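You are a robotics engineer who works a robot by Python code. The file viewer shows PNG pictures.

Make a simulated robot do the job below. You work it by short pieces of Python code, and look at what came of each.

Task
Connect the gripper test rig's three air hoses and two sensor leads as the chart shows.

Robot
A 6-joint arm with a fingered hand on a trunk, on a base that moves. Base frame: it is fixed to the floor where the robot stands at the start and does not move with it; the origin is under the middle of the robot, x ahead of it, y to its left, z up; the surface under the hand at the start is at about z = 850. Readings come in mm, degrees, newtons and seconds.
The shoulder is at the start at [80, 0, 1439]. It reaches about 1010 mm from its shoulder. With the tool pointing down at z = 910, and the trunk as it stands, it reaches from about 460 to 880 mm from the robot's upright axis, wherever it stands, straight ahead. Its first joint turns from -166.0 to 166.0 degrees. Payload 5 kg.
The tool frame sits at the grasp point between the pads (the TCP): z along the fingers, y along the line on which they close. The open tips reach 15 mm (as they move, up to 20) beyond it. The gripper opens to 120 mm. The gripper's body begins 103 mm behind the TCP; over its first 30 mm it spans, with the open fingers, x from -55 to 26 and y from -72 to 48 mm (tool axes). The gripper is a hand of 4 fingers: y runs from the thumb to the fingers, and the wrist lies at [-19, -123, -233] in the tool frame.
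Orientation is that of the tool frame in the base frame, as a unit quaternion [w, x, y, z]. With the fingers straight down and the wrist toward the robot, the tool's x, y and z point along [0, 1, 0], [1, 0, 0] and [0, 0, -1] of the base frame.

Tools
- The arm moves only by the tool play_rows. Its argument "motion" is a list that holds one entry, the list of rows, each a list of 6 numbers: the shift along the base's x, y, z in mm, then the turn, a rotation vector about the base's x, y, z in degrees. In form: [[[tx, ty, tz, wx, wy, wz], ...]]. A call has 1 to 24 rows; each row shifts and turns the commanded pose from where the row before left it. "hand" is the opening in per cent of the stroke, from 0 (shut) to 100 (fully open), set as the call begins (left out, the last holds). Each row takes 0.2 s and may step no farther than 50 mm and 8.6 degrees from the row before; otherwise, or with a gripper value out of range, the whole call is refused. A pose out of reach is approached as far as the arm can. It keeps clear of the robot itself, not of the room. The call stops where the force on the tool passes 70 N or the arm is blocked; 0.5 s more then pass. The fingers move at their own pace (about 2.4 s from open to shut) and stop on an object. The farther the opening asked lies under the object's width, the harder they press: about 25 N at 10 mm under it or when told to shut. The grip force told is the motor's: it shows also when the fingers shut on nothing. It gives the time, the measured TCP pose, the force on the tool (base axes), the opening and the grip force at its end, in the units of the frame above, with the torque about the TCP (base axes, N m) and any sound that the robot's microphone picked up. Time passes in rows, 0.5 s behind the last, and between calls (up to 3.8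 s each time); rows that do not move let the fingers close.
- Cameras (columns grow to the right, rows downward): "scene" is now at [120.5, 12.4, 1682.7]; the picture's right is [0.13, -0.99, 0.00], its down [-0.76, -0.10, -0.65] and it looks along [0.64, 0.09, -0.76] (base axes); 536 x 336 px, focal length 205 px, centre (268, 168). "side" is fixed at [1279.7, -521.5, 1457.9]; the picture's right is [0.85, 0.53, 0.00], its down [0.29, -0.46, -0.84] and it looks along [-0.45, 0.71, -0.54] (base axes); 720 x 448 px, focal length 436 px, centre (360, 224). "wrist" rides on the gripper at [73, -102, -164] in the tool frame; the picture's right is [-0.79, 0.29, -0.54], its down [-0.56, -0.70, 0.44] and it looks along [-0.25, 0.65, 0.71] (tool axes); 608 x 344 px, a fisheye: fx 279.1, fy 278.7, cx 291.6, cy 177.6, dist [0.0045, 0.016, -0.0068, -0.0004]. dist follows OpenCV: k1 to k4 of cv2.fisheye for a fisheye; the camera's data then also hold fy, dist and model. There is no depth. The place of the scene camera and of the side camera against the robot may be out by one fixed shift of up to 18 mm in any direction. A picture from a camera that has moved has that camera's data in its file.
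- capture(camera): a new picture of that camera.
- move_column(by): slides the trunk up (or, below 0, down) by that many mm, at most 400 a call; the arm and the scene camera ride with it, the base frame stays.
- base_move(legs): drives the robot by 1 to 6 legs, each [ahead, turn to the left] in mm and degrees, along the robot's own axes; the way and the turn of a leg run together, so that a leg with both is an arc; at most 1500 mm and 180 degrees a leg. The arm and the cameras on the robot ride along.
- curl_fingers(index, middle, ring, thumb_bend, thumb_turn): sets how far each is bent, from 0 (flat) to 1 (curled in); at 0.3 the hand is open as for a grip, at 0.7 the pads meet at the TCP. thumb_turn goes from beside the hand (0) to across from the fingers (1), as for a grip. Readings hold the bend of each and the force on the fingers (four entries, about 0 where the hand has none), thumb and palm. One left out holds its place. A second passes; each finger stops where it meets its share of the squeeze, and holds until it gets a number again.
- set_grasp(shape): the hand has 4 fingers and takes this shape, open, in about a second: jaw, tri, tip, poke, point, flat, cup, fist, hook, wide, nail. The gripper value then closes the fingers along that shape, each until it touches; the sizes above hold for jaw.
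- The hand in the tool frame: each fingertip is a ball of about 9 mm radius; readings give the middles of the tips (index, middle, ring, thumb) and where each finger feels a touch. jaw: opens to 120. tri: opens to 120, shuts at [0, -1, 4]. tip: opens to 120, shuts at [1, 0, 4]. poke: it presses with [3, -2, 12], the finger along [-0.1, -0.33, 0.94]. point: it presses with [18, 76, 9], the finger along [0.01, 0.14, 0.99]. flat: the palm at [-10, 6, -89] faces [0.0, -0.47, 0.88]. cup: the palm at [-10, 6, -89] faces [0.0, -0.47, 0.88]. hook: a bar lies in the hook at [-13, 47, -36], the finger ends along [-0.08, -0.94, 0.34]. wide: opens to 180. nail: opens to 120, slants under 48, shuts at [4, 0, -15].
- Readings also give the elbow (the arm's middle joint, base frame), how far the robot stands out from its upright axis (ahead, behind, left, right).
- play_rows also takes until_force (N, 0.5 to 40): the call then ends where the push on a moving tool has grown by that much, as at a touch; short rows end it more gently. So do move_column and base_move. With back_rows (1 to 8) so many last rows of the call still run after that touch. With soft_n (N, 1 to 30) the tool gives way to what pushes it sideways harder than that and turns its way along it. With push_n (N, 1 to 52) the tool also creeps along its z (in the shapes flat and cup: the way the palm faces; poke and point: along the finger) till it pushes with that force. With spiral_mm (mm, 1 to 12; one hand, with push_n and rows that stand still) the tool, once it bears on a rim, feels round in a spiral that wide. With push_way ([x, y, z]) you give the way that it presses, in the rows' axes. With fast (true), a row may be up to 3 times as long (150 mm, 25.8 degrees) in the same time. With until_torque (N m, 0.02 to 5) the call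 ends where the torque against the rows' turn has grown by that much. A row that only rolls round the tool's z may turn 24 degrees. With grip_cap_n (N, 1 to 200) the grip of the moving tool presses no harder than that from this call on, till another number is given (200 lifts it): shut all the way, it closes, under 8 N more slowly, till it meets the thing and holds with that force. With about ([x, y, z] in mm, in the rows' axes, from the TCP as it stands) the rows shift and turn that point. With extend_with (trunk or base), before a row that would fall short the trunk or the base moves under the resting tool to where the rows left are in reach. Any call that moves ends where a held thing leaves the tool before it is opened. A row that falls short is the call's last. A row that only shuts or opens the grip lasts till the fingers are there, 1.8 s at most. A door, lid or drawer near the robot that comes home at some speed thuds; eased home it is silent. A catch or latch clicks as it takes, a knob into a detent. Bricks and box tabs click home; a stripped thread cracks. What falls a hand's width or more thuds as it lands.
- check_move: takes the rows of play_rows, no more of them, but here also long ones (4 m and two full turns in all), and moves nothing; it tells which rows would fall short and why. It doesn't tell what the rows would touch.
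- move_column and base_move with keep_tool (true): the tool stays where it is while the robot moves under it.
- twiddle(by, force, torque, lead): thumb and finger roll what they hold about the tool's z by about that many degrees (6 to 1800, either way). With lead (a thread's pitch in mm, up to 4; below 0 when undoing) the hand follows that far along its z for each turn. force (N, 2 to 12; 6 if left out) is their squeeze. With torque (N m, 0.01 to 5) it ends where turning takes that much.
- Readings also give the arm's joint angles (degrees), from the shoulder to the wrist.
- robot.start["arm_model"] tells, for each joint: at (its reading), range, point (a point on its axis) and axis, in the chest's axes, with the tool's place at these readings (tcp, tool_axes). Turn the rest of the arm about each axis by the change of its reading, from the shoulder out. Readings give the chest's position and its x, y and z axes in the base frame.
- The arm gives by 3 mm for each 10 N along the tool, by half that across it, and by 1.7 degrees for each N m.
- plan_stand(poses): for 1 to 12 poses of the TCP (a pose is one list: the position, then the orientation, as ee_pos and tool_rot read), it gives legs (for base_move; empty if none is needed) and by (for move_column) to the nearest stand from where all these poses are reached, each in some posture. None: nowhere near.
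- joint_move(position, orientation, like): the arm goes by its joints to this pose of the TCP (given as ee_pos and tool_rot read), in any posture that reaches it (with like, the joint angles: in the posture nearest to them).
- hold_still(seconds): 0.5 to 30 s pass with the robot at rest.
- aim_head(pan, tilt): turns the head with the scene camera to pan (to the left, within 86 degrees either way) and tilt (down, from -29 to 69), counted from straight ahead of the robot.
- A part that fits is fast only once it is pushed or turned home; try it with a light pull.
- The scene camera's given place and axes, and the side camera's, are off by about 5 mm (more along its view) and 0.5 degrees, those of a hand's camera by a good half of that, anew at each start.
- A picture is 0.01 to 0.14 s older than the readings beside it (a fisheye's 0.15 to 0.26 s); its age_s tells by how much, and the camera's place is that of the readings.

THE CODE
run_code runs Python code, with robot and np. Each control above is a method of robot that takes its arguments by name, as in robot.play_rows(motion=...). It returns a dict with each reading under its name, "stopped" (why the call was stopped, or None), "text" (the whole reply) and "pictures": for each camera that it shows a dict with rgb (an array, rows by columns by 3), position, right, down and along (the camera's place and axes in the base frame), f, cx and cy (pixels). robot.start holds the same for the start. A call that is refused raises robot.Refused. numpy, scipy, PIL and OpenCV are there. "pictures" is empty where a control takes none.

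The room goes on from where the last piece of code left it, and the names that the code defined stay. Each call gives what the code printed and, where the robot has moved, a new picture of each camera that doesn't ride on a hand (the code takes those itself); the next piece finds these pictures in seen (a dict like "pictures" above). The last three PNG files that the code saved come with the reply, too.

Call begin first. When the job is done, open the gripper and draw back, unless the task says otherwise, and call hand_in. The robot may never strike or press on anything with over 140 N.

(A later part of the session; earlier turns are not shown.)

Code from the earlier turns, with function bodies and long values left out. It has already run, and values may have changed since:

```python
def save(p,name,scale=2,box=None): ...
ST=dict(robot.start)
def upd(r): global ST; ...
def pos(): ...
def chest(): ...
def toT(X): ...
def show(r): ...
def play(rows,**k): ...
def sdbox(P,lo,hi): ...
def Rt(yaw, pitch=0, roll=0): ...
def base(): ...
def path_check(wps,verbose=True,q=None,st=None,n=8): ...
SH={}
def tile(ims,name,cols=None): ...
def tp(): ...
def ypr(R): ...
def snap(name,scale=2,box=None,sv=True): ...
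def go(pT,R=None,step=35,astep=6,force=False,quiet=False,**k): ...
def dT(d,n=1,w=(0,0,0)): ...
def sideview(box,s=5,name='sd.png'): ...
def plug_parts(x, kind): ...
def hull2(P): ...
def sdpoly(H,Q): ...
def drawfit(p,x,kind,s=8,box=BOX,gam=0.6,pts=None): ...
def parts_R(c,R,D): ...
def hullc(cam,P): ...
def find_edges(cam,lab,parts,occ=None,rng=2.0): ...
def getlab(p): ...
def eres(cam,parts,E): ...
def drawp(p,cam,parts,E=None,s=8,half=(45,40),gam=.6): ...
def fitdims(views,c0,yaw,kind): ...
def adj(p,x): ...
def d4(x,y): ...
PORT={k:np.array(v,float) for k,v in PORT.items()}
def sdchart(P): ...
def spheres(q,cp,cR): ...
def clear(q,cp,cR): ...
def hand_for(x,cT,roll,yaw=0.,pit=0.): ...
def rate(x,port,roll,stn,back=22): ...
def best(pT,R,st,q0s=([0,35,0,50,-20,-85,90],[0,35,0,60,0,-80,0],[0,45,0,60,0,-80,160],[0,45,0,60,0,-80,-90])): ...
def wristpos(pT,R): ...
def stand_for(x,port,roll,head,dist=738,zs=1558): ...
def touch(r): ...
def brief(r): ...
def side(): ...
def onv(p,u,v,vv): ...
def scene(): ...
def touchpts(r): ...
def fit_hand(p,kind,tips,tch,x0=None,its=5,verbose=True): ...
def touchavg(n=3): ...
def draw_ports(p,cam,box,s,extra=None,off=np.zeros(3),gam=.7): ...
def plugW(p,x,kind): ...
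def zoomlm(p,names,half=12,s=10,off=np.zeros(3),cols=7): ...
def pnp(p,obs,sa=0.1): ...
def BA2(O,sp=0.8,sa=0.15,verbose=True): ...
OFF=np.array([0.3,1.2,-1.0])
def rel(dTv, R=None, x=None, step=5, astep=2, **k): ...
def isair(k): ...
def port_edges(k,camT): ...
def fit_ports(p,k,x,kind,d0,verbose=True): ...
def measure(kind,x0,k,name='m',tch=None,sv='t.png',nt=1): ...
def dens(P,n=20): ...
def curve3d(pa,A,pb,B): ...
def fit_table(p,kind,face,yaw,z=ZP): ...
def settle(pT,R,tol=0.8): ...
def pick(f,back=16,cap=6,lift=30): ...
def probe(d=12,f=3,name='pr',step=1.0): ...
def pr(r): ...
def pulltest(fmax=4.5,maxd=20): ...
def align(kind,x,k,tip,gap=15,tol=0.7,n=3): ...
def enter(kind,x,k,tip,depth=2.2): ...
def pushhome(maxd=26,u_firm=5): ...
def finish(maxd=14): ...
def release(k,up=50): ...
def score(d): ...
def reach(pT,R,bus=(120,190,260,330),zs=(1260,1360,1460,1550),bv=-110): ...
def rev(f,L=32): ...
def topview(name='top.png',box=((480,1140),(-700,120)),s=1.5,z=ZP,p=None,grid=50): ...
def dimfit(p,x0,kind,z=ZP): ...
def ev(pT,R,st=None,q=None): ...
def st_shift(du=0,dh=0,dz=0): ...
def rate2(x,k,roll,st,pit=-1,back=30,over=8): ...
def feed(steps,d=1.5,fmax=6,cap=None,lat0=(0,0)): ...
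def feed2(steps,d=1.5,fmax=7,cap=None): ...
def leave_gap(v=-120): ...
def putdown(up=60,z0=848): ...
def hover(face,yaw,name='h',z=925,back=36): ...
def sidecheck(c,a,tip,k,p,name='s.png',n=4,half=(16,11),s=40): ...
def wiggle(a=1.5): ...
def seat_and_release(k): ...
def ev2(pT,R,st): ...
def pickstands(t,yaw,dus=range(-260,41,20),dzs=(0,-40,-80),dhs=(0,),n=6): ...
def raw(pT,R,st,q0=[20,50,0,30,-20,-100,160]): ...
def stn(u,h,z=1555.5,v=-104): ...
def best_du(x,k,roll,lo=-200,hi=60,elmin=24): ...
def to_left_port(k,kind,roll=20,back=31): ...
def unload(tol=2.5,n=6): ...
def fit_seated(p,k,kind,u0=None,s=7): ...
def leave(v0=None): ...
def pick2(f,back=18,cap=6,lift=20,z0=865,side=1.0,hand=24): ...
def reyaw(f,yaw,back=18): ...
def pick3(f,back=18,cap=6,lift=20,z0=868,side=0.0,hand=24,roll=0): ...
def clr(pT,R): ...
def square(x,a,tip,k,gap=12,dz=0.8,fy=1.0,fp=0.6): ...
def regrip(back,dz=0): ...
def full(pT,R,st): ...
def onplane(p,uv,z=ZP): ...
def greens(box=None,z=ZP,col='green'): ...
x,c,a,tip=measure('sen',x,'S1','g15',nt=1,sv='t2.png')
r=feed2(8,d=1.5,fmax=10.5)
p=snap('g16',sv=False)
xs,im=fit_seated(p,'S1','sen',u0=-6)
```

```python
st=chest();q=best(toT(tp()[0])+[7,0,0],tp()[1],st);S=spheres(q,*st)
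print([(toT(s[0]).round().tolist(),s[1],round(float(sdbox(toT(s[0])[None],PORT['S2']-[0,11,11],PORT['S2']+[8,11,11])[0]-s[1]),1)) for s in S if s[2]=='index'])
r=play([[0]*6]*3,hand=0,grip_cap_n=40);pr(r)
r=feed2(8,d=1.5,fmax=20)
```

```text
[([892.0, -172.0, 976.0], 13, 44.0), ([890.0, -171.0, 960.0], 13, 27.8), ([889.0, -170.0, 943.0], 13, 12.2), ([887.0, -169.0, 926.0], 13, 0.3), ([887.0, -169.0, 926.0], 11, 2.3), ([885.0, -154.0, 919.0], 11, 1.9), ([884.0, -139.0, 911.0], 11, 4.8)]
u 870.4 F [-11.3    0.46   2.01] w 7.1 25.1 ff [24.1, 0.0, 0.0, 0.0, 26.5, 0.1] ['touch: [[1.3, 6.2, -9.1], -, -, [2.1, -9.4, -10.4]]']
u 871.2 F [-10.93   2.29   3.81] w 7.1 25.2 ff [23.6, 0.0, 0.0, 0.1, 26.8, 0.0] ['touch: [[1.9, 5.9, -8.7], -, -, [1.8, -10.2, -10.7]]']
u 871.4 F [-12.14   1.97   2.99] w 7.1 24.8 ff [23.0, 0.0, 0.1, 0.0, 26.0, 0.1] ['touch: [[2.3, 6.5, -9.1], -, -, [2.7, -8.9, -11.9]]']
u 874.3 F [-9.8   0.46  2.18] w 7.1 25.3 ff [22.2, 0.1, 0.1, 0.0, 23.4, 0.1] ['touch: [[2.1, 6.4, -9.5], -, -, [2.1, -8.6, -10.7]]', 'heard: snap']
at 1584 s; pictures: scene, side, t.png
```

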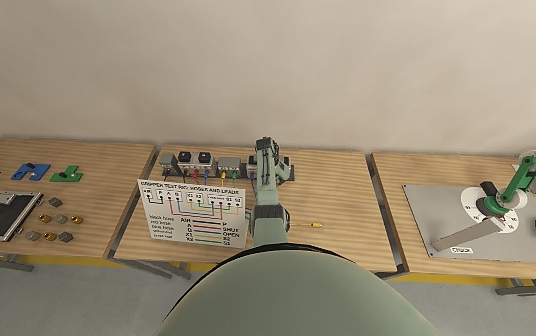

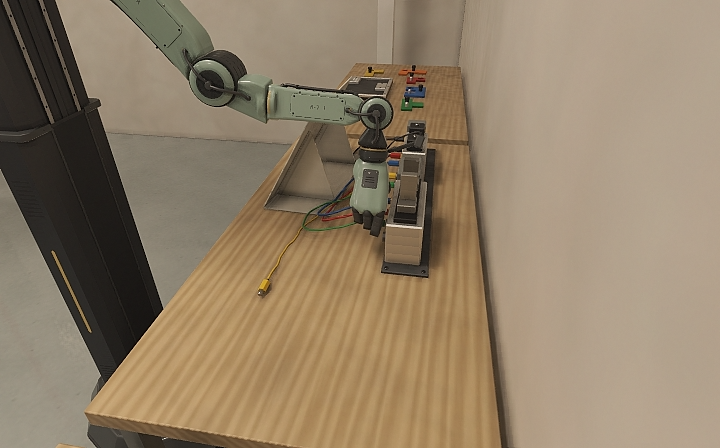

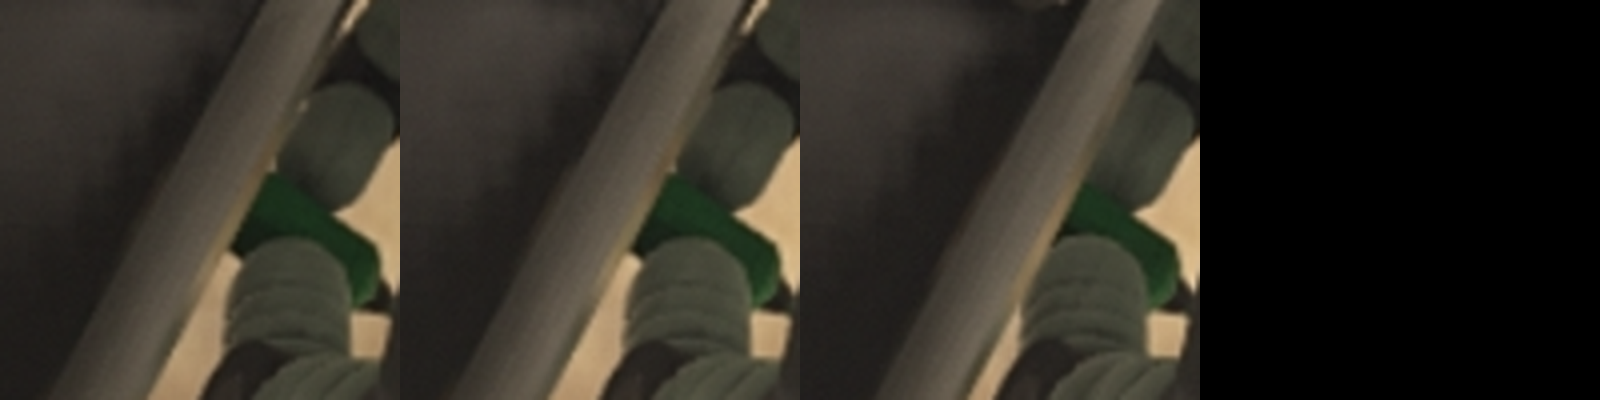

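```python
r=feed2(4,d=1.5,fmax=14)
ok=seat_and_release('S1')
go([835,-125,950],Rt(0,-4,18),step=10)
p=snap('g17');p['ee']=pos();xs,im=fit_seated(p,'S1','sen');xs2,im2=fit_seated(p,'SHUT','air');tile([im,im2],'t2.png',2)
```

```text
u 874.7 F [-10.09  -0.13   2.01] w 7.1 25.0 ff [22.7, 0.0, 0.1, 0.0, 23.3, 0.1] ['touch: [[1.6, 6.3, -9.5], -, -, [2.0, -9.9, -9.9]]']
u 875.0 F [-11.33  -0.39   1.04] w 7.1 25.2 ff [22.8, 0.0, 0.0, 0.0, 23.0, 0.1] ['touch: [[1.5, 5.5, -9.1], -, -, [2.2, -8.6, -9.8]]']
u 875.1 F [-14.88  -0.45   1.43] w 7.1 24.8 ff [22.7, 0.0, 0.1, 0.1, 23.3, 0.0] ['touch: [[1.9, 5.6, -9.1], -, -, [1.4, -9.6, -10.0]]']
u 875.3 F [-16.72  -1.37   2.23] w 7.0 25.0 ff [23.5, 0.0, 0.1, 0.1, 23.0, 0.1] ['touch: [[1.3, 5.9, -9.1], -, -, [2.3, -9.3, -10.4]]']
u 875.3 F [-13.13  -2.64   1.35] w 7.0 25.0 ff [24.1, 0.1, 0.0, 0.0, 22.9, 0.0] ['touch: [[1.9, 5.7, -8.7], -, -, [1.3, -9.7, -9.8]]']
u 875.1 F [-9.32 -2.43 -0.23] w 7.0 24.7 ff [24.2, 0.1, 0.0, 0.0, 22.9, 0.1] ['touch: [[1.9, 5.0, -9.4], -, -, [2.4, -8.9, -9.6]]']
u 874.3 F [-8.06 -2.54  0.33] w 6.8 24.2 ff [24.5, 0.0, 0.1, 0.1, 22.6, 0.0] ['touch: [[5.9, 6.7, -10.1], -, -, [4.0, -8.5, -10.2]]']
u 876.0 F [-2.72 -2.21  0.05] w 6.5 25.1 ff [29.5, 0.0, 0.0, 0.0, 24.9, 0.0] ['touch: [[2.2, 6.5, -9.0], -, -, [2.3, -8.8, -9.1]]']
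u 875.3 F [-0.24 -1.79 -0.03] w 6.5 24.6 ff [27.7, 0.0, 0.1, 0.1, 24.6, 0.0] ['touch: [[2.5, 6.3, -10.1], -, -, [1.9, -9.0, -10.1]]']
u 873.9 F [ 5.38 -1.58  0.55] w 6.5 25.5 ff [27.3, 0.0, 0.0, 0.1, 23.9, 0.1] ['touch: [[3.3, 6.0, -9.3], -, -, [3.1, -8.8, -8.6]]']
u 873.8 F [ 2.55 -0.95  1.58] w 6.5 25.1 ff [26.9, 0.1, 0.0, 0.0, 24.9, 0.1] ['touch: [[3.1, 6.0, -8.7], -, -, [3.0, -9.9, -10.0]]']
holds True
u 874.6 F [ 0.98 -0.28  0.59] w 25.3 0.1 ff [0.0, 0.0, 0.0, 0.0, 0.0, 0.0] []
u 850.3 F [-0.29  0.34 -1.  ] w 25.3 0.0 ff [0.0, 0.1, 0.0, 0.1, 0.0, 0.0] []
stop: None | T [ 833.75 -124.43  950.6 ] F [-0.36 -0.61  0.4 ] tq [-0.01  0.01 -0.02] w 25.3 0.0 q [-0.6, 18.7, 0.0, 81.8, -19.3, -97.7, 92.0] t 1599.6
   > joints allow a turn about the tool's z of: [80.0, -200.0]
g17 T [ 835.11 -122.76  951.45] ypr [-0.04 -4.06 18.03]
S1 face-port u -1.9 dv 1.2 yaw -2.0 roll 21 score 53
SHUT face-port u -2.3 dv 0.2 yaw 0.5 roll 33 score 56
at 1600 s; pictures: scene, side, t.png, g17.png, t2.png
```

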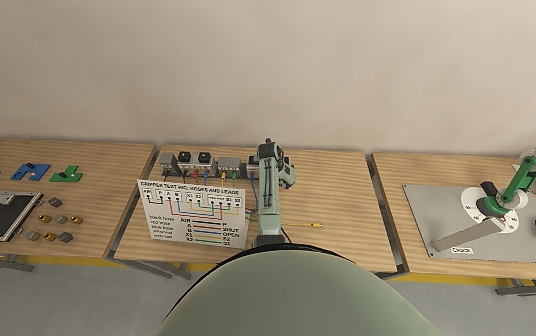

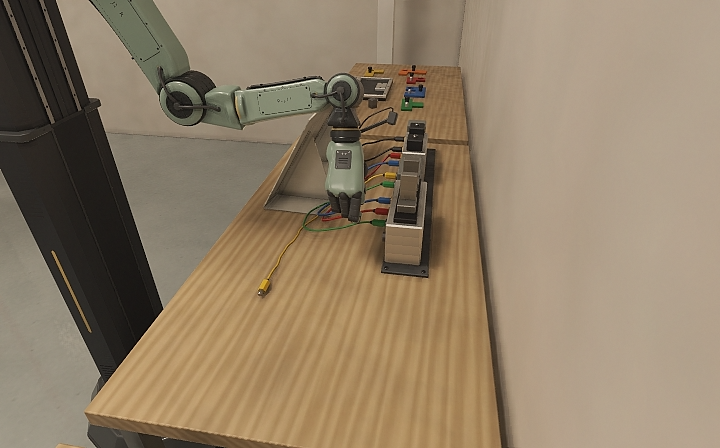

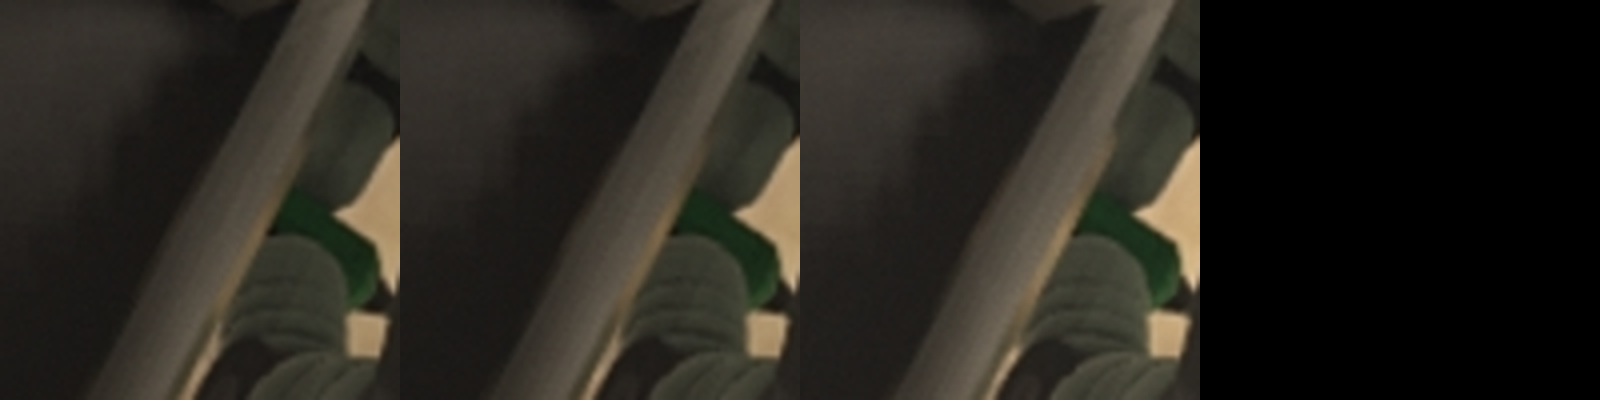

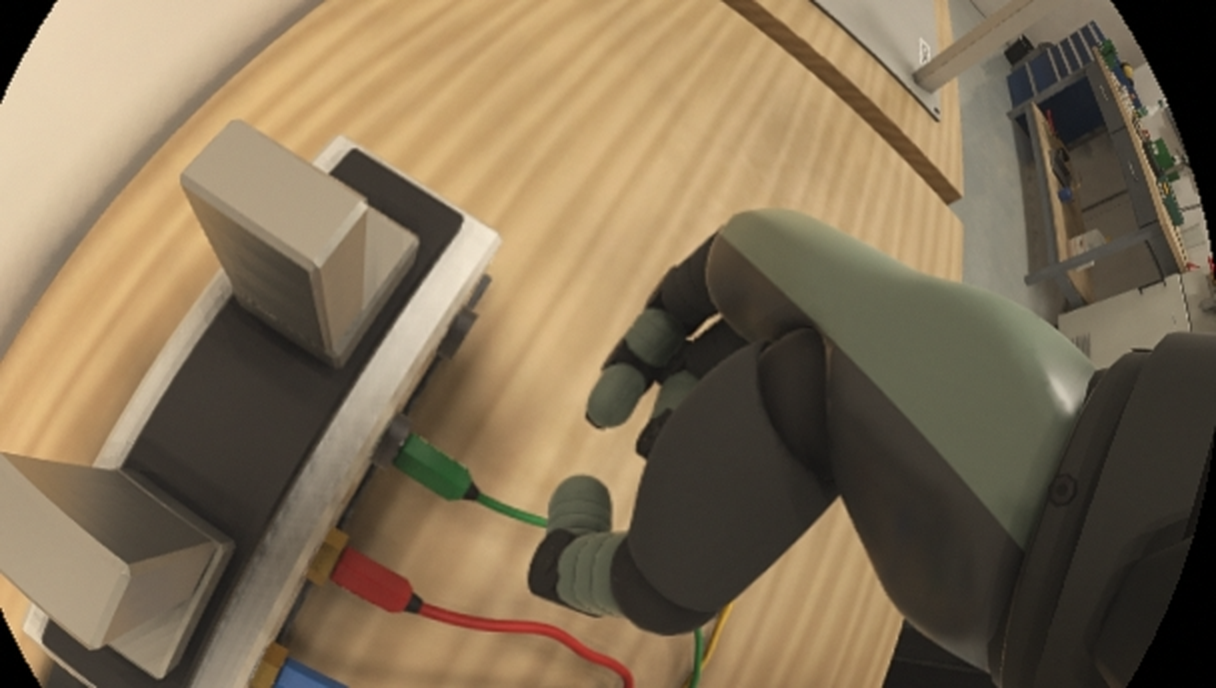

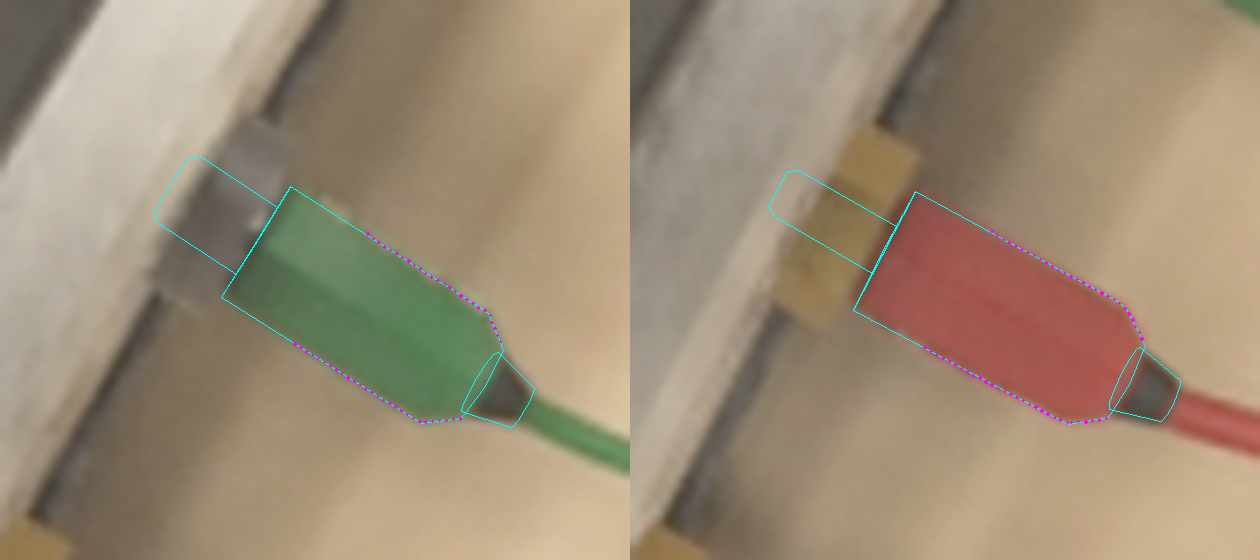

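```python
go([800,-260,960],Rt(0,0,15),step=20,quiet=True);go([760,-400,960],Rt(0,0,15),step=20,quiet=True)
topview('top.png',box=((540,940),(-420,200)),s=2)
for du in (-40,-20,0,20):
    print(du,ev2([670,-305,844],Rt(-93),st_shift(du)),ev2([670,-300,868],Rt(-93,0,2),st_shift(du)))
```

```text
-40 {'lim': 6, 'el': 22, 'q6': -98, 'q7': 165, 'cl': (137, 'rig')} {'lim': 6, 'el': 43, 'q6': -108, 'q7': 164, 'cl': (157, 'rig')}
-20 {'lim': 8, 'el': 36, 'q6': -104, 'q7': 164, 'cl': (137, 'rig')} {'lim': 3, 'el': 50, 'q6': -111, 'q7': 162, 'cl': (157, 'rig')}
0 {'lim': 7, 'el': 45, 'q6': -108, 'q7': 162, 'cl': (137, 'rig')} {'lim': 1, 'el': 57, 'q6': -113, 'q7': 161, 'cl': (157, 'rig')}
20 {'lim': 4, 'el': 51, 'q6': -110, 'q7': 161, 'cl': (137, 'rig')} None
at 1604 s; pictures: scene, side, top.png
```

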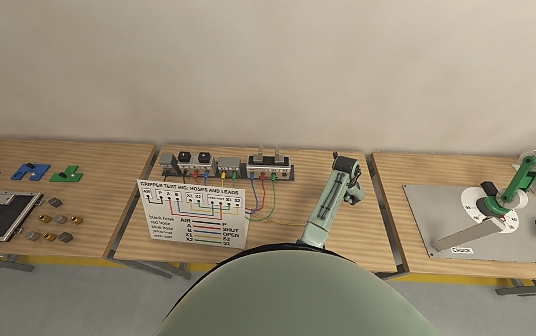

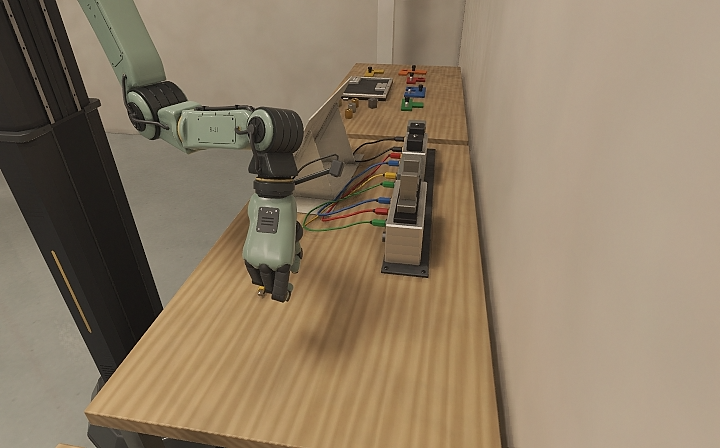

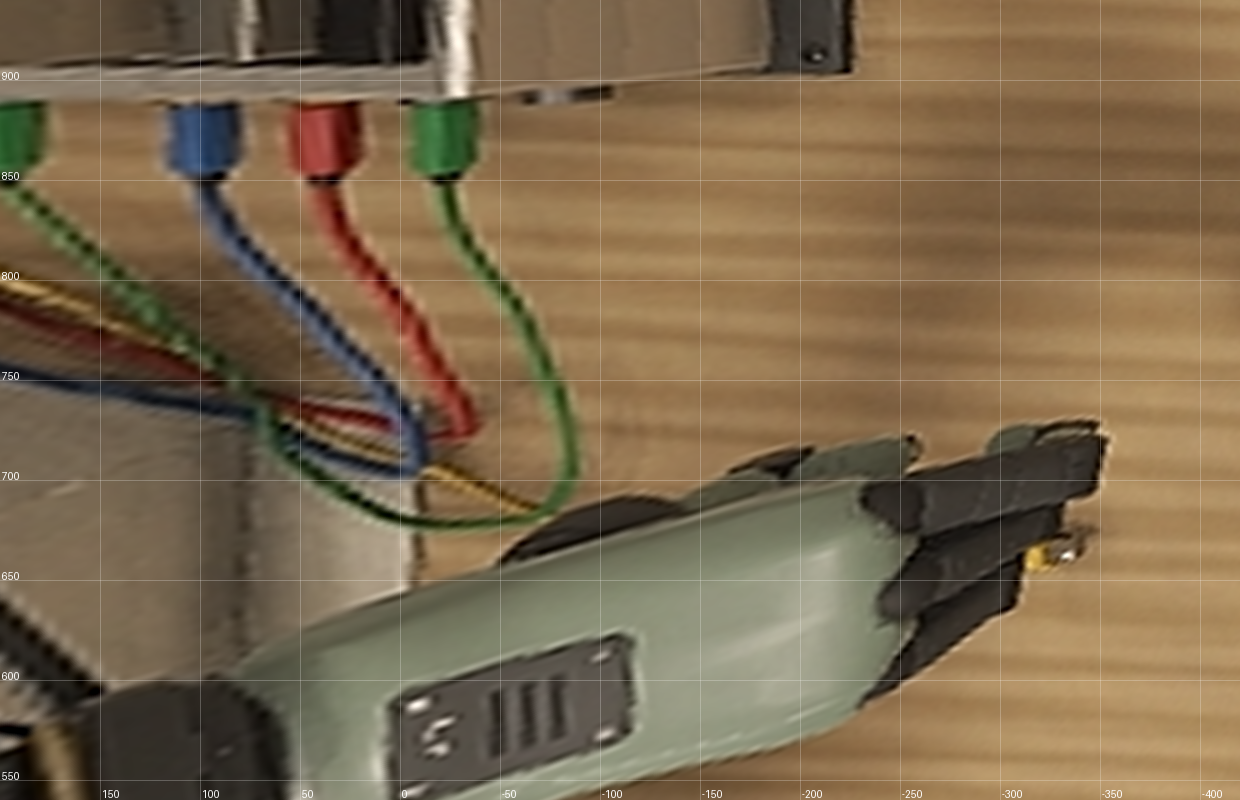

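```python
r=upd(robot.base_move(legs=[[-20,0]]));show(r);print(base())
wps=[([700,-320,915],Rt(-45,0,22)),([678,-300,885],Rt(-78,0,15)),([668,-296,867],Rt(-92,0,3))]
if path_check(wps):
    for w in wps: go(*w,step=15,quiet=True,hand=24)
    p=snap('y1');f,im=fit_table(p,'sen',(665,-325),-97);im.save('t.png')
```

```text
stop: None | T [ 738.41 -399.27  961.8 ] F [-0.01 -0.54  1.3 ] tq [-0.   -0.05  0.  ] w 24.8 0.0 q [30.1, 18.7, 0.0, 83.4, -19.3, -91.3, 60.2] t 1605.5
[ 191.24 -110.06    2.5 ]
  wp [ 700 -320  915] q [25, 13, 0, 84, -14, -103, 110] lim 12.1 err 0.0 {'chart': (217, 'fore'), 'wall': (298, 'cam'), 'table': (67, 'index'), 'rig': (201, 'thumb'), 'next': (285, 'palm'), 'plugs': (228, 'thumb')}
  wp [ 678 -300  885] q [22, 16, 0, 74, -12, -109, 147] lim 6.0 err 0.0 {'chart': (194, 'fore'), 'wall': (298, 'cam'), 'table': (41, 'index'), 'rig': (196, 'wrist'), 'next': (285, 'palm'), 'plugs': (217, 'thumb')}
  wp [ 668 -296  867] q [21, 26, 0, 53, -10, -111, 162] lim 3.5 err 0.0 {'chart': (191, 'fore'), 'wall': (297, 'wrist'), 'table': (31, 'index'), 'rig': (158, 'wrist'), 'next': (285, 'palm'), 'plugs': (203, 'wrist')}
y1 T [ 668.09 -295.67  866.8 ] ypr [-91.65  -0.13   3.09]
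table fit [ 665.6  -322.58  -90.5 ] ee-cam [-2.79 -1.01  0.5 ]
at 1611 s; pictures: scene, side, y1.png, t.png
```

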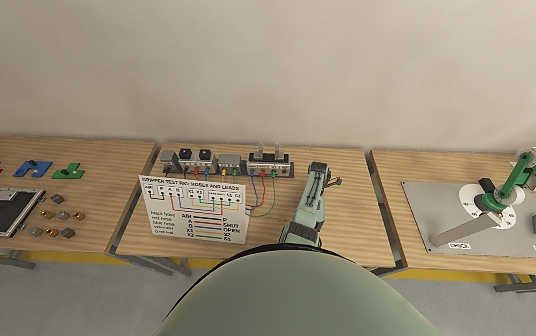

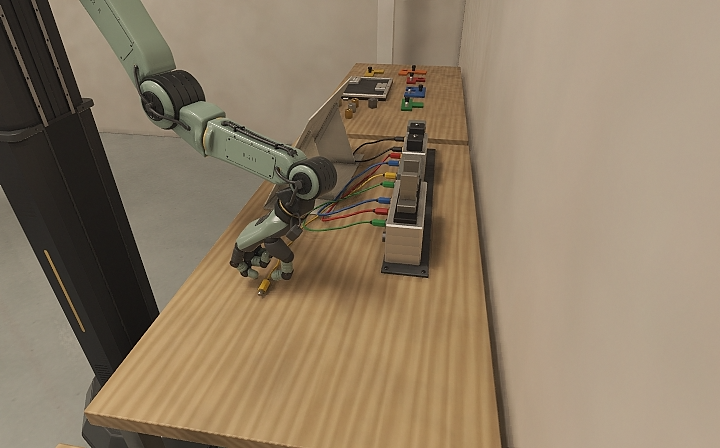

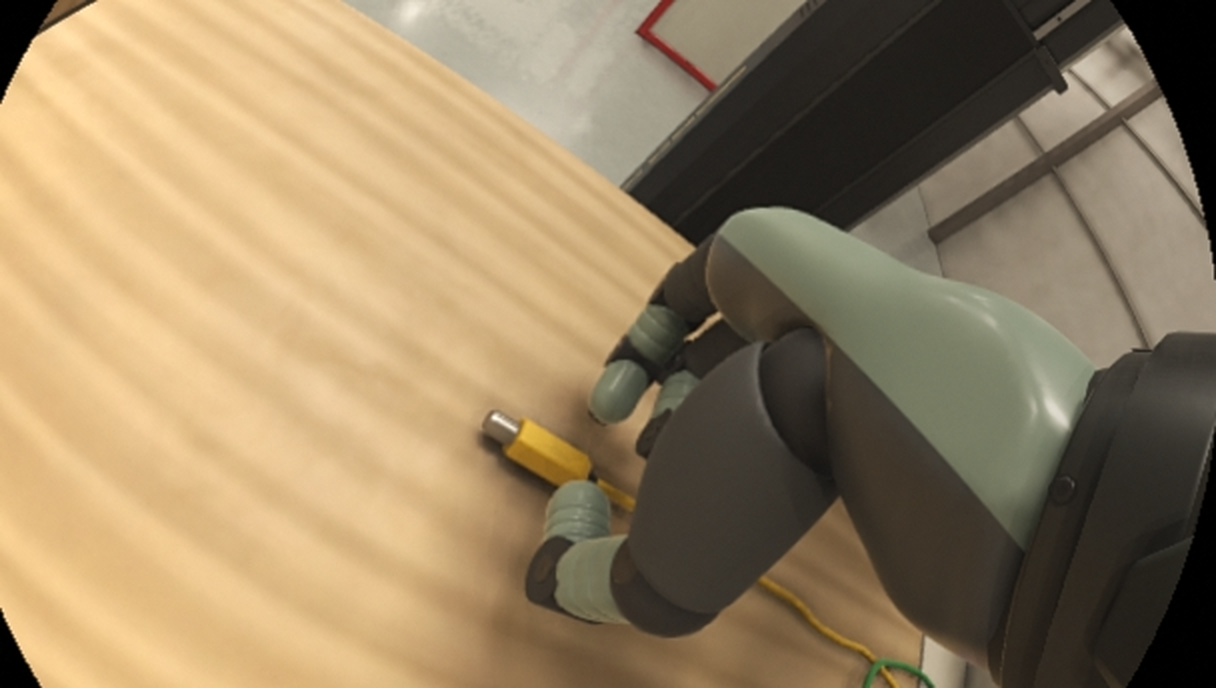

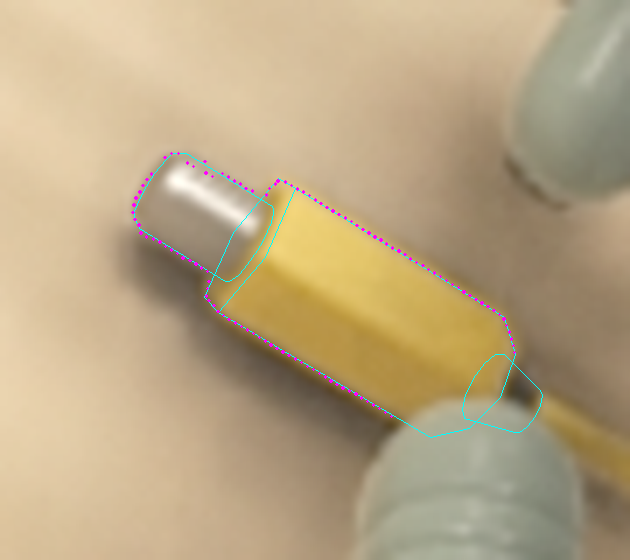

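```python
ims=pick2(reyaw(f,-89),back=19,cap=6,lift=14,z0=863,side=0.0);tile(ims,'t.png',3)
p=SH['pk2'];x,i1=fit_hand(p,'sen',ST['fingertips'],touchpts(ST),np.array([22.5,-3.3,-13.5,-1,1,0]));i1.save('t2.png')
xx=np.array([22,-3.2,-12,-2,1,0])
for roll in (16,20,24):
    print(roll,rate2(xx,'S2',roll,st_shift(0),back=24),clr(*hand_for(xx,PORT['S2'],roll,pit=-1))[:2])
```

```text
stop: stopped in row 10: the force on the tool changed by as much as was asked; the commanded pose now lies on the row's line, as far along as the tool got | T [ 661.69 -300.71  844.8 ] F [ 1.13 -0.14  1.3 ] tq [-0.01  0.04 -0.02] w 29.1 0.1 q [21.0, 29.0, 0.0, 42.8, -12.3, -106.8, 160.8] t 1615.6
   > touch: [[7.7, 17.8, -6.2], -, -, -]
   > joints allow a turn about the tool's z of: [10.0, -320.0]
   > stopped in row 10: the force on the tool changed by as much as was asked; the commanded pose now lies on the row's line, as far along as the tool got
pk0 T [ 664.06 -299.84  844.  ] ypr [-89.08  -0.28  -0.05]
1619.2 w 13.1 5.7 I [5.1, 13.4, -15.1] T [3.1, -17.7, -17.3] ['touch: [[5.6, 8.0, -13.1], -, -, [2.8, -10.9, -13.6]]'] 6.5 4.8 None
pk1 T [ 664.1  -299.69  843.37] ypr [-89.09  -0.29   0.01]
1620.8 w 12.6 6.0 I [5.1, 13.4, -15.1] T [3.1, -17.7, -17.3] ['touch: [[5.4, 7.6, -13.4], -, -, [3.1, -10.6, -13.3]]'] 4.4 3.9 None
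pk2 T [ 665.07 -300.11  857.53] ypr [-89.01  -0.25  -0.04]
  fit 81.9 [ 22.    -2.46 -13.14  -0.84  -0.36   1.21]
  fit 78.7 [ 21.95  -2.04 -12.84  -0.36  -1.77  -9.31]
  fit 74.0 [ 22.04  -3.15 -14.41  -4.01   2.85  -8.06]
  tip [ 34.    -2.63 -13.06] touch mid [  3.85  -1.85 -14.05]
16 {'chart': 66, 'chart_seat': 71, 'el': (57, 48, 45), 'lim': 27, 'rig': 0} [('cam', [952.0, -105.0, 1082.0], 26, 1), ('thumb', [881.0, -120.0, 971.0], 20, 7)]
20 {'chart': 78, 'chart_seat': 83, 'el': (57, 49, 46), 'lim': 27, 'rig': 3} [('cam', [952.0, -117.0, 1085.0], 26, 4), ('thumb', [881.0, -125.0, 974.0], 20, 9)]
24 {'chart': 91, 'chart_seat': 95, 'el': (58, 49, 46), 'lim': 27, 'rig': 6} [('cam', [952.0, -130.0, 1087.0], 26, 7), ('thumb', [881.0, -129.0, 976.0], 20, 10)]
at 1621 s; pictures: scene, side, t.png, t2.png
```

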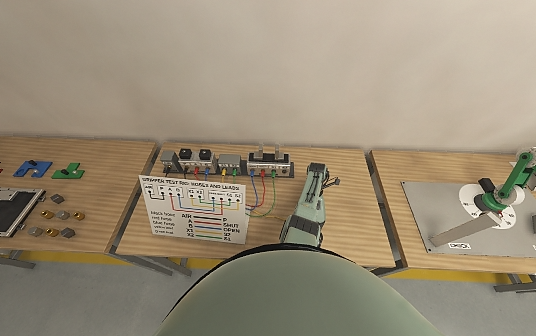

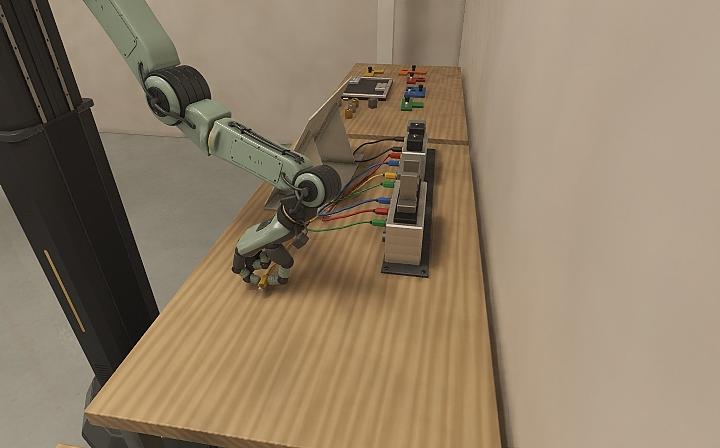

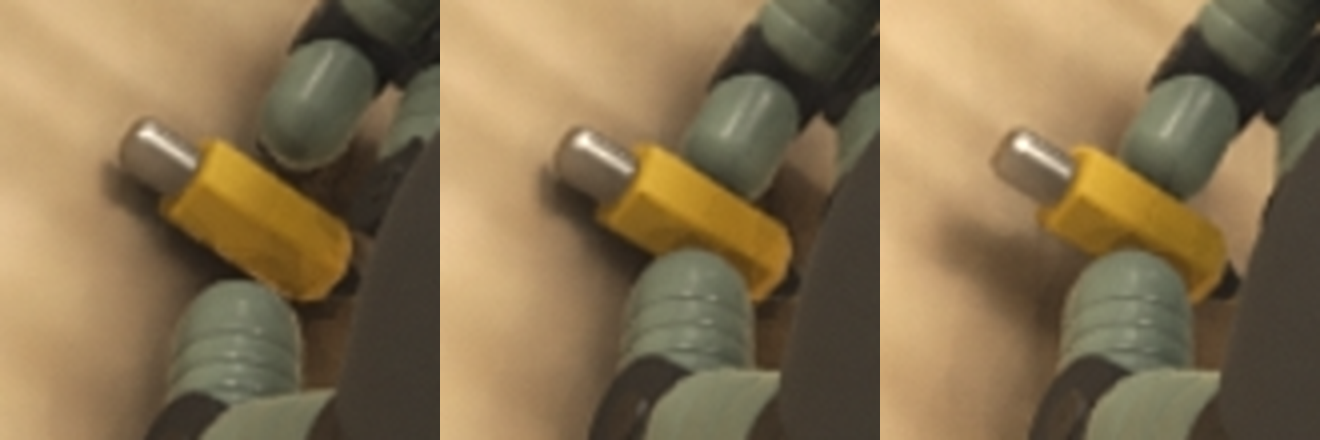

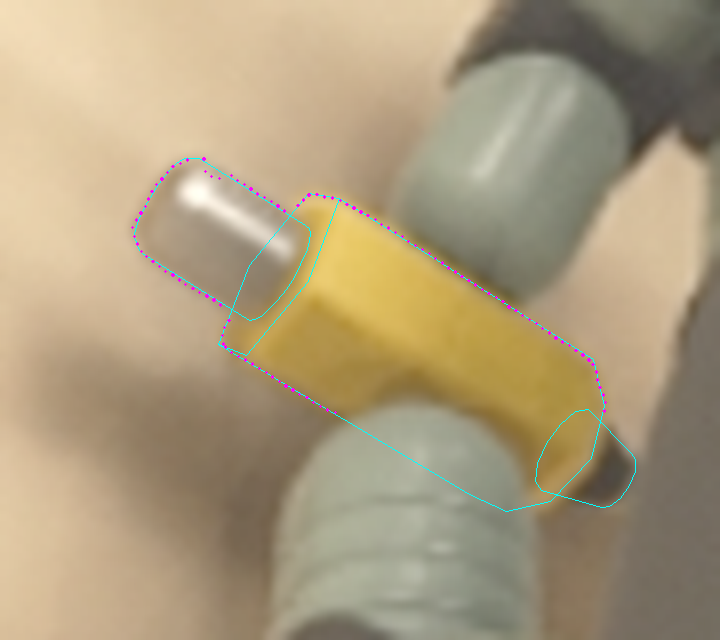

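```python
wps=[([688,-280,870],Rt(-76,0,5)),([733,-252,885],Rt(-52,0,11)),([783,-220,898],Rt(-28,0,18)),([820,-190,902],Rt(-12,0,23))]
pT,R=hand_for(xx,PORT['S2']-OFF-[24,0,0],26,pit=-1)
if path_check(wps+[(pT,R)]):
    for w in wps: go(*w,step=8,astep=3,quiet=True);brief(ST)
    p=snap('y2');x,i1=fit_hand(p,'sen',ST['fingertips'],touchavg(1),x);i1.save('t2.png');sideview((240,130,440,330),5)
```

```text
wp [ 688 -280  870] q [17, 23, 0, 59, -15, -110, 150] lim 4.5 err 0.0 {'chart': (160, 'fore'), 'wall': (291, 'wrist'), 'table': (24, 'index'), 'rig': (129, 'wrist'), 'next': (366, 'cam'), 'plugs': (180, 'wrist')}
  wp [ 733 -252  885] q [12, 20, 0, 67, -19, -105, 131] lim 4.5 err 0.0 {'chart': (127, 'fore'), 'wall': (276, 'cam'), 'table': (24, 'index'), 'rig': (117, 'wrist'), 'next': (366, 'cam'), 'plugs': (134, 'thumb')}
  wp [ 783 -220  898] q [9, 20, 0, 71, -18, -98, 110] lim 4.5 err 0.0 {'chart': (115, 'fore'), 'wall': (239, 'cam'), 'table': (24, 'index'), 'rig': (81, 'cam'), 'next': (366, 'cam'), 'plugs': (93, 'thumb')}
  wp [ 820 -190  902] q [9, 23, 0, 67, -14, -92, 96] lim 4.5 err 0.0 {'chart': (110, 'fore'), 'wall': (211, 'cam'), 'table': (24, 'index'), 'rig': (42, 'cam'), 'next': (366, 'cam'), 'plugs': (58, 'thumb')}
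  wp [ 852. -155.  898.] q [6, 29, 0, 58, -11, -87, 88] lim 4.5 err 0.0 {'chart': (98, 'fore'), 'wall': (181, 'cam'), 'table': (24, 'index'), 'rig': (10, 'cam'), 'next': (366, 'cam'), 'plugs': (23, 'thumb')}
1622.5 w 12.6 5.9 I [5.1, 13.4, -15.1] T [3.1, -17.7, -17.3] ['touch: [[5.2, 6.3, -13.6], -, -, [3.5, -11.0, -13.5]]'] 4.4 3.9 None
1624.9 w 12.1 6.1 I [5.1, 13.4, -15.1] T [3.1, -17.7, -17.3] ['touch: [[4.7, 7.2, -14.0], -, -, [2.1, -10.6, -13.1]]'] 4.4 3.8 None
1627.1 w 12.1 6.6 I [5.1, 13.4, -15.1] T [3.1, -17.7, -17.3] ['touch: [[5.2, 7.3, -13.7], -, -, [3.1, -11.2, -13.8]]'] 4.3 3.7 None
1628.9 w 12.0 5.9 I [5.1, 13.4, -15.1] T [4.3, -17.5, -16.4] ['touch: [[4.1, 7.5, -14.0], -, -, [3.9, -10.3, -12.0]]'] 4.3 3.7 None
y2 T [ 817.65 -190.12  900.29] ypr [-12.16  -0.05  23.19]
  fit 64.5 [ 22.24  -2.9  -14.44  -2.68   5.73  -8.97]
  fit 63.8 [ 22.07  -2.37 -13.32   0.08   3.02   0.22]
  fit 63.6 [ 22.08  -2.38 -13.33   0.12   3.01   0.23]
  tip [ 34.17  -3.46 -15.64] touch mid [  4.3   -1.95 -13.55]
at 1630 s; pictures: scene, side, y2.png, t2.png, sd.png
```

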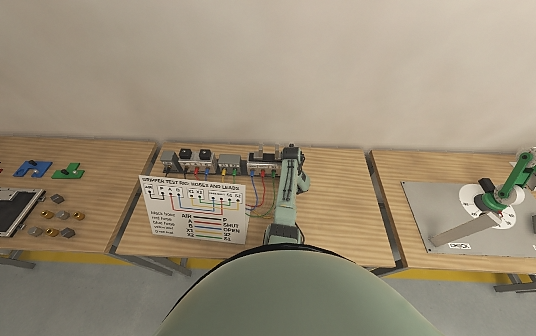

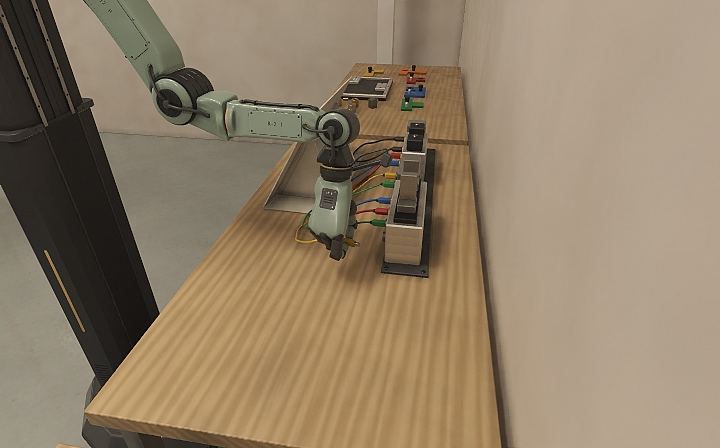

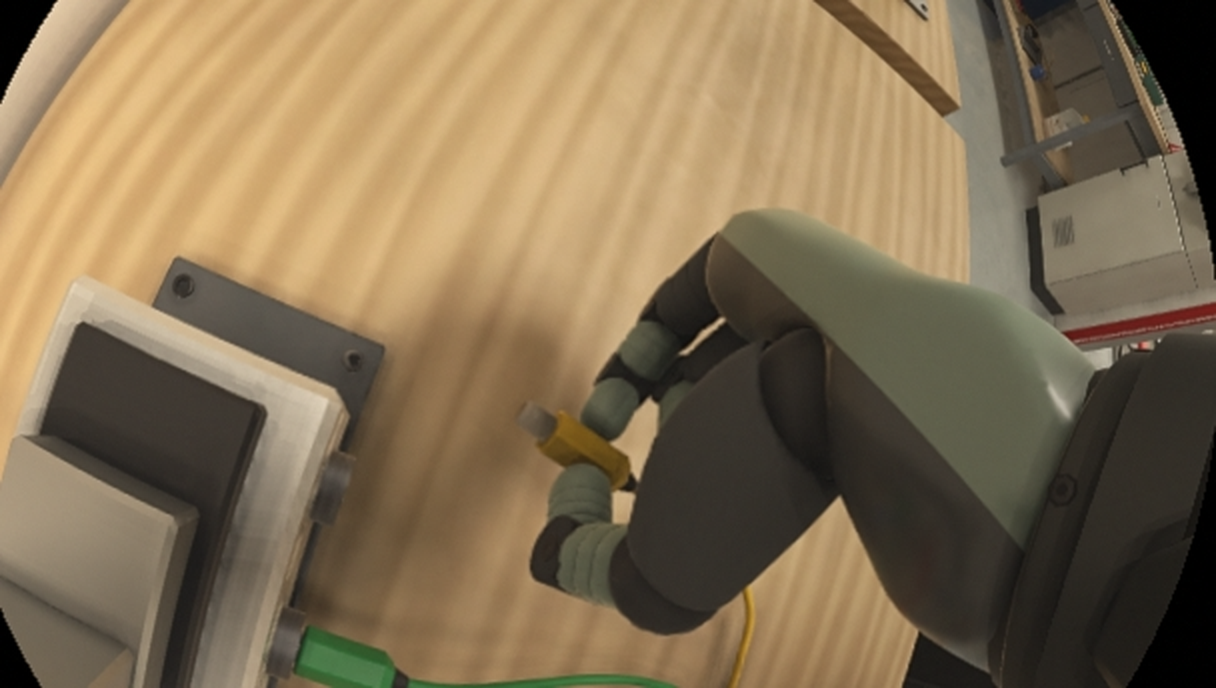

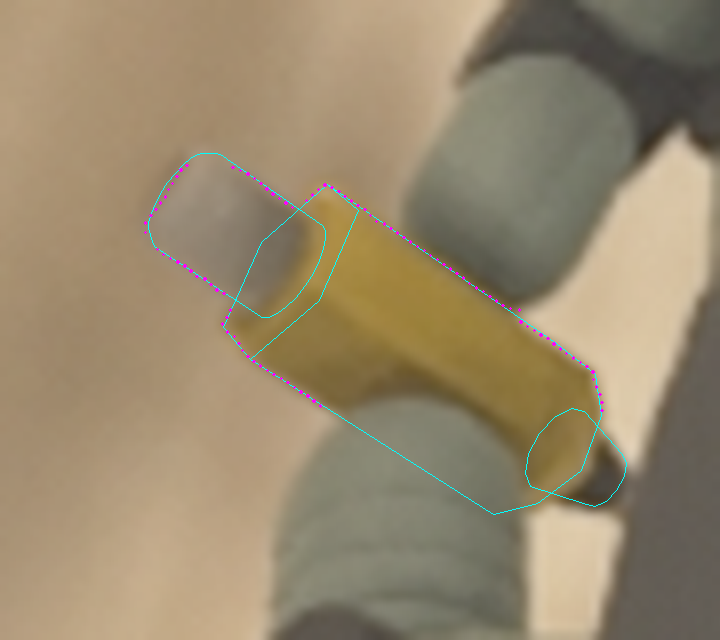

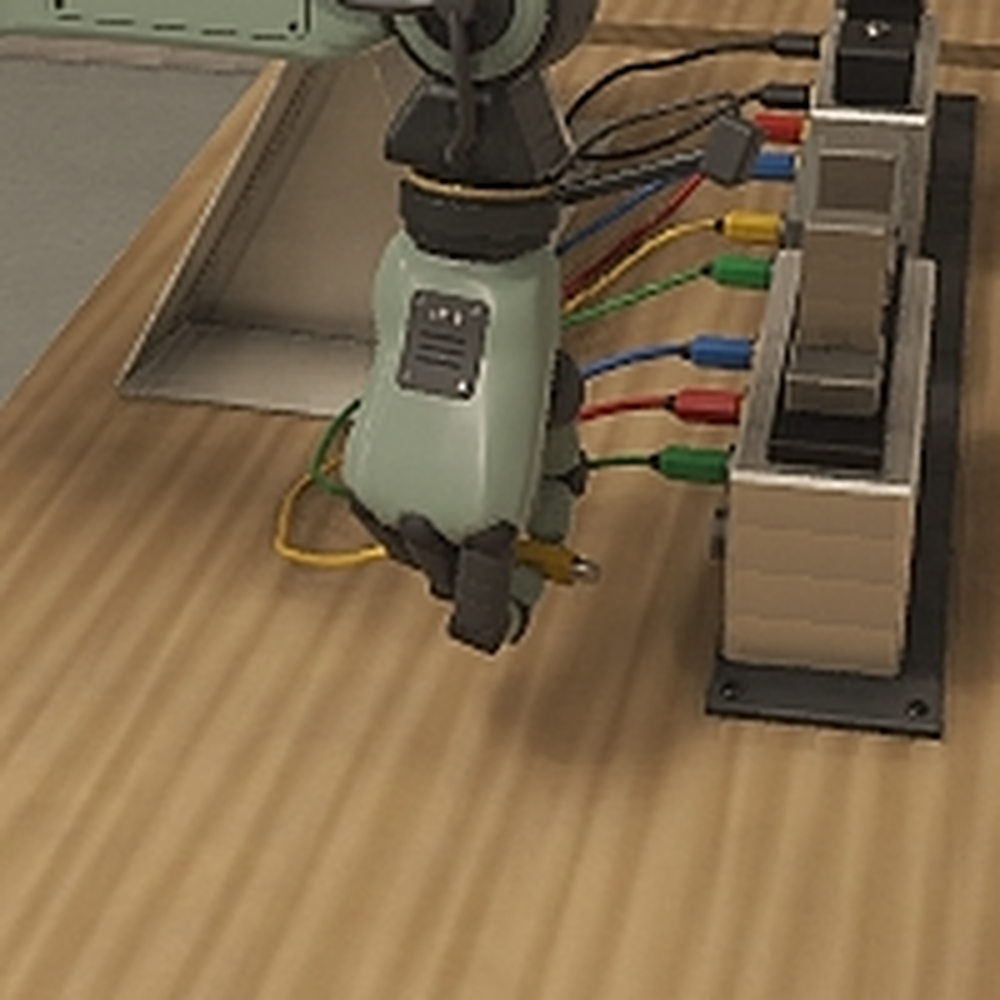

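```python
pT,R=hand_for(np.r_[x[:3],-2,2,0],PORT['S2']-OFF-[25,0,-1],26,pit=-1.5);print(pT,ypr(R))
if path_check([(pT,R)]):
    go(pT,R,step=6,astep=2,until_force=6)
    x,c,a,tip=measure('sen',x,'S2','y3',nt=2);sidecheck(c,a,tip,'S2',SH['y3'],half=(14,14),s=34);save(SH['y3'],'y3.png');xs,im=fit_seated(SH['y3'],'S1','sen')
```

```text
[ 850.29 -153.93  897.08] [-1.49  1.31 25.96]
  wp [ 850. -154.  897.] q [6, 29, 0, 58, -11, -87, 88] lim 23.5 err 0.0 {'chart': (97, 'fore'), 'wall': (181, 'cam'), 'table': (46, 'index'), 'rig': (8, 'cam'), 'next': (476, 'palm'), 'plugs': (21, 'thumb')}
stop: None | T [ 851.43 -154.38  898.2 ] F [0.21 0.24 0.  ] tq [ 0.01  0.02 -0.03] w 12.1 5.5 q [6.4, 28.7, 0.0, 58.1, -11.3, -87.4, 87.3] t 1632.5
   > touch: [[4.8, 6.6, -14.1], -, -, [4.3, -11.0, -13.0]]
   > joints allow a turn about the tool's z of: [30.0, -130.0]
y3 T [ 849.85 -155.31  897.27] ypr [-1.22  1.24 25.73]
  fit 63.2 [ 21.97  -3.22 -14.16  -2.05   4.46  -0.13]
  fit 63.1 [ 21.97  -3.21 -14.16  -2.02   4.45  -0.12]
  fit 61.6 [ 22.18  -3.35 -14.86  -3.13   5.56  -8.59]
  tip [ 33.93  -3.64 -15.09] touch mid [  4.72  -2.43 -13.32]
  few port edges
  port reg d [ 1.24  1.5  -0.74] prior [ 1.24  1.5  -0.74] n 0
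axis yaw,pitch-up [-0.77  3.79] TIP-PORT [-12.8   -0.68   2.17]
S1 face-port u -2.2 dv 1.3 yaw -1.9 roll 20 score 82
at 1634 s; pictures: scene, side, t.png, s.png, y3.png
```

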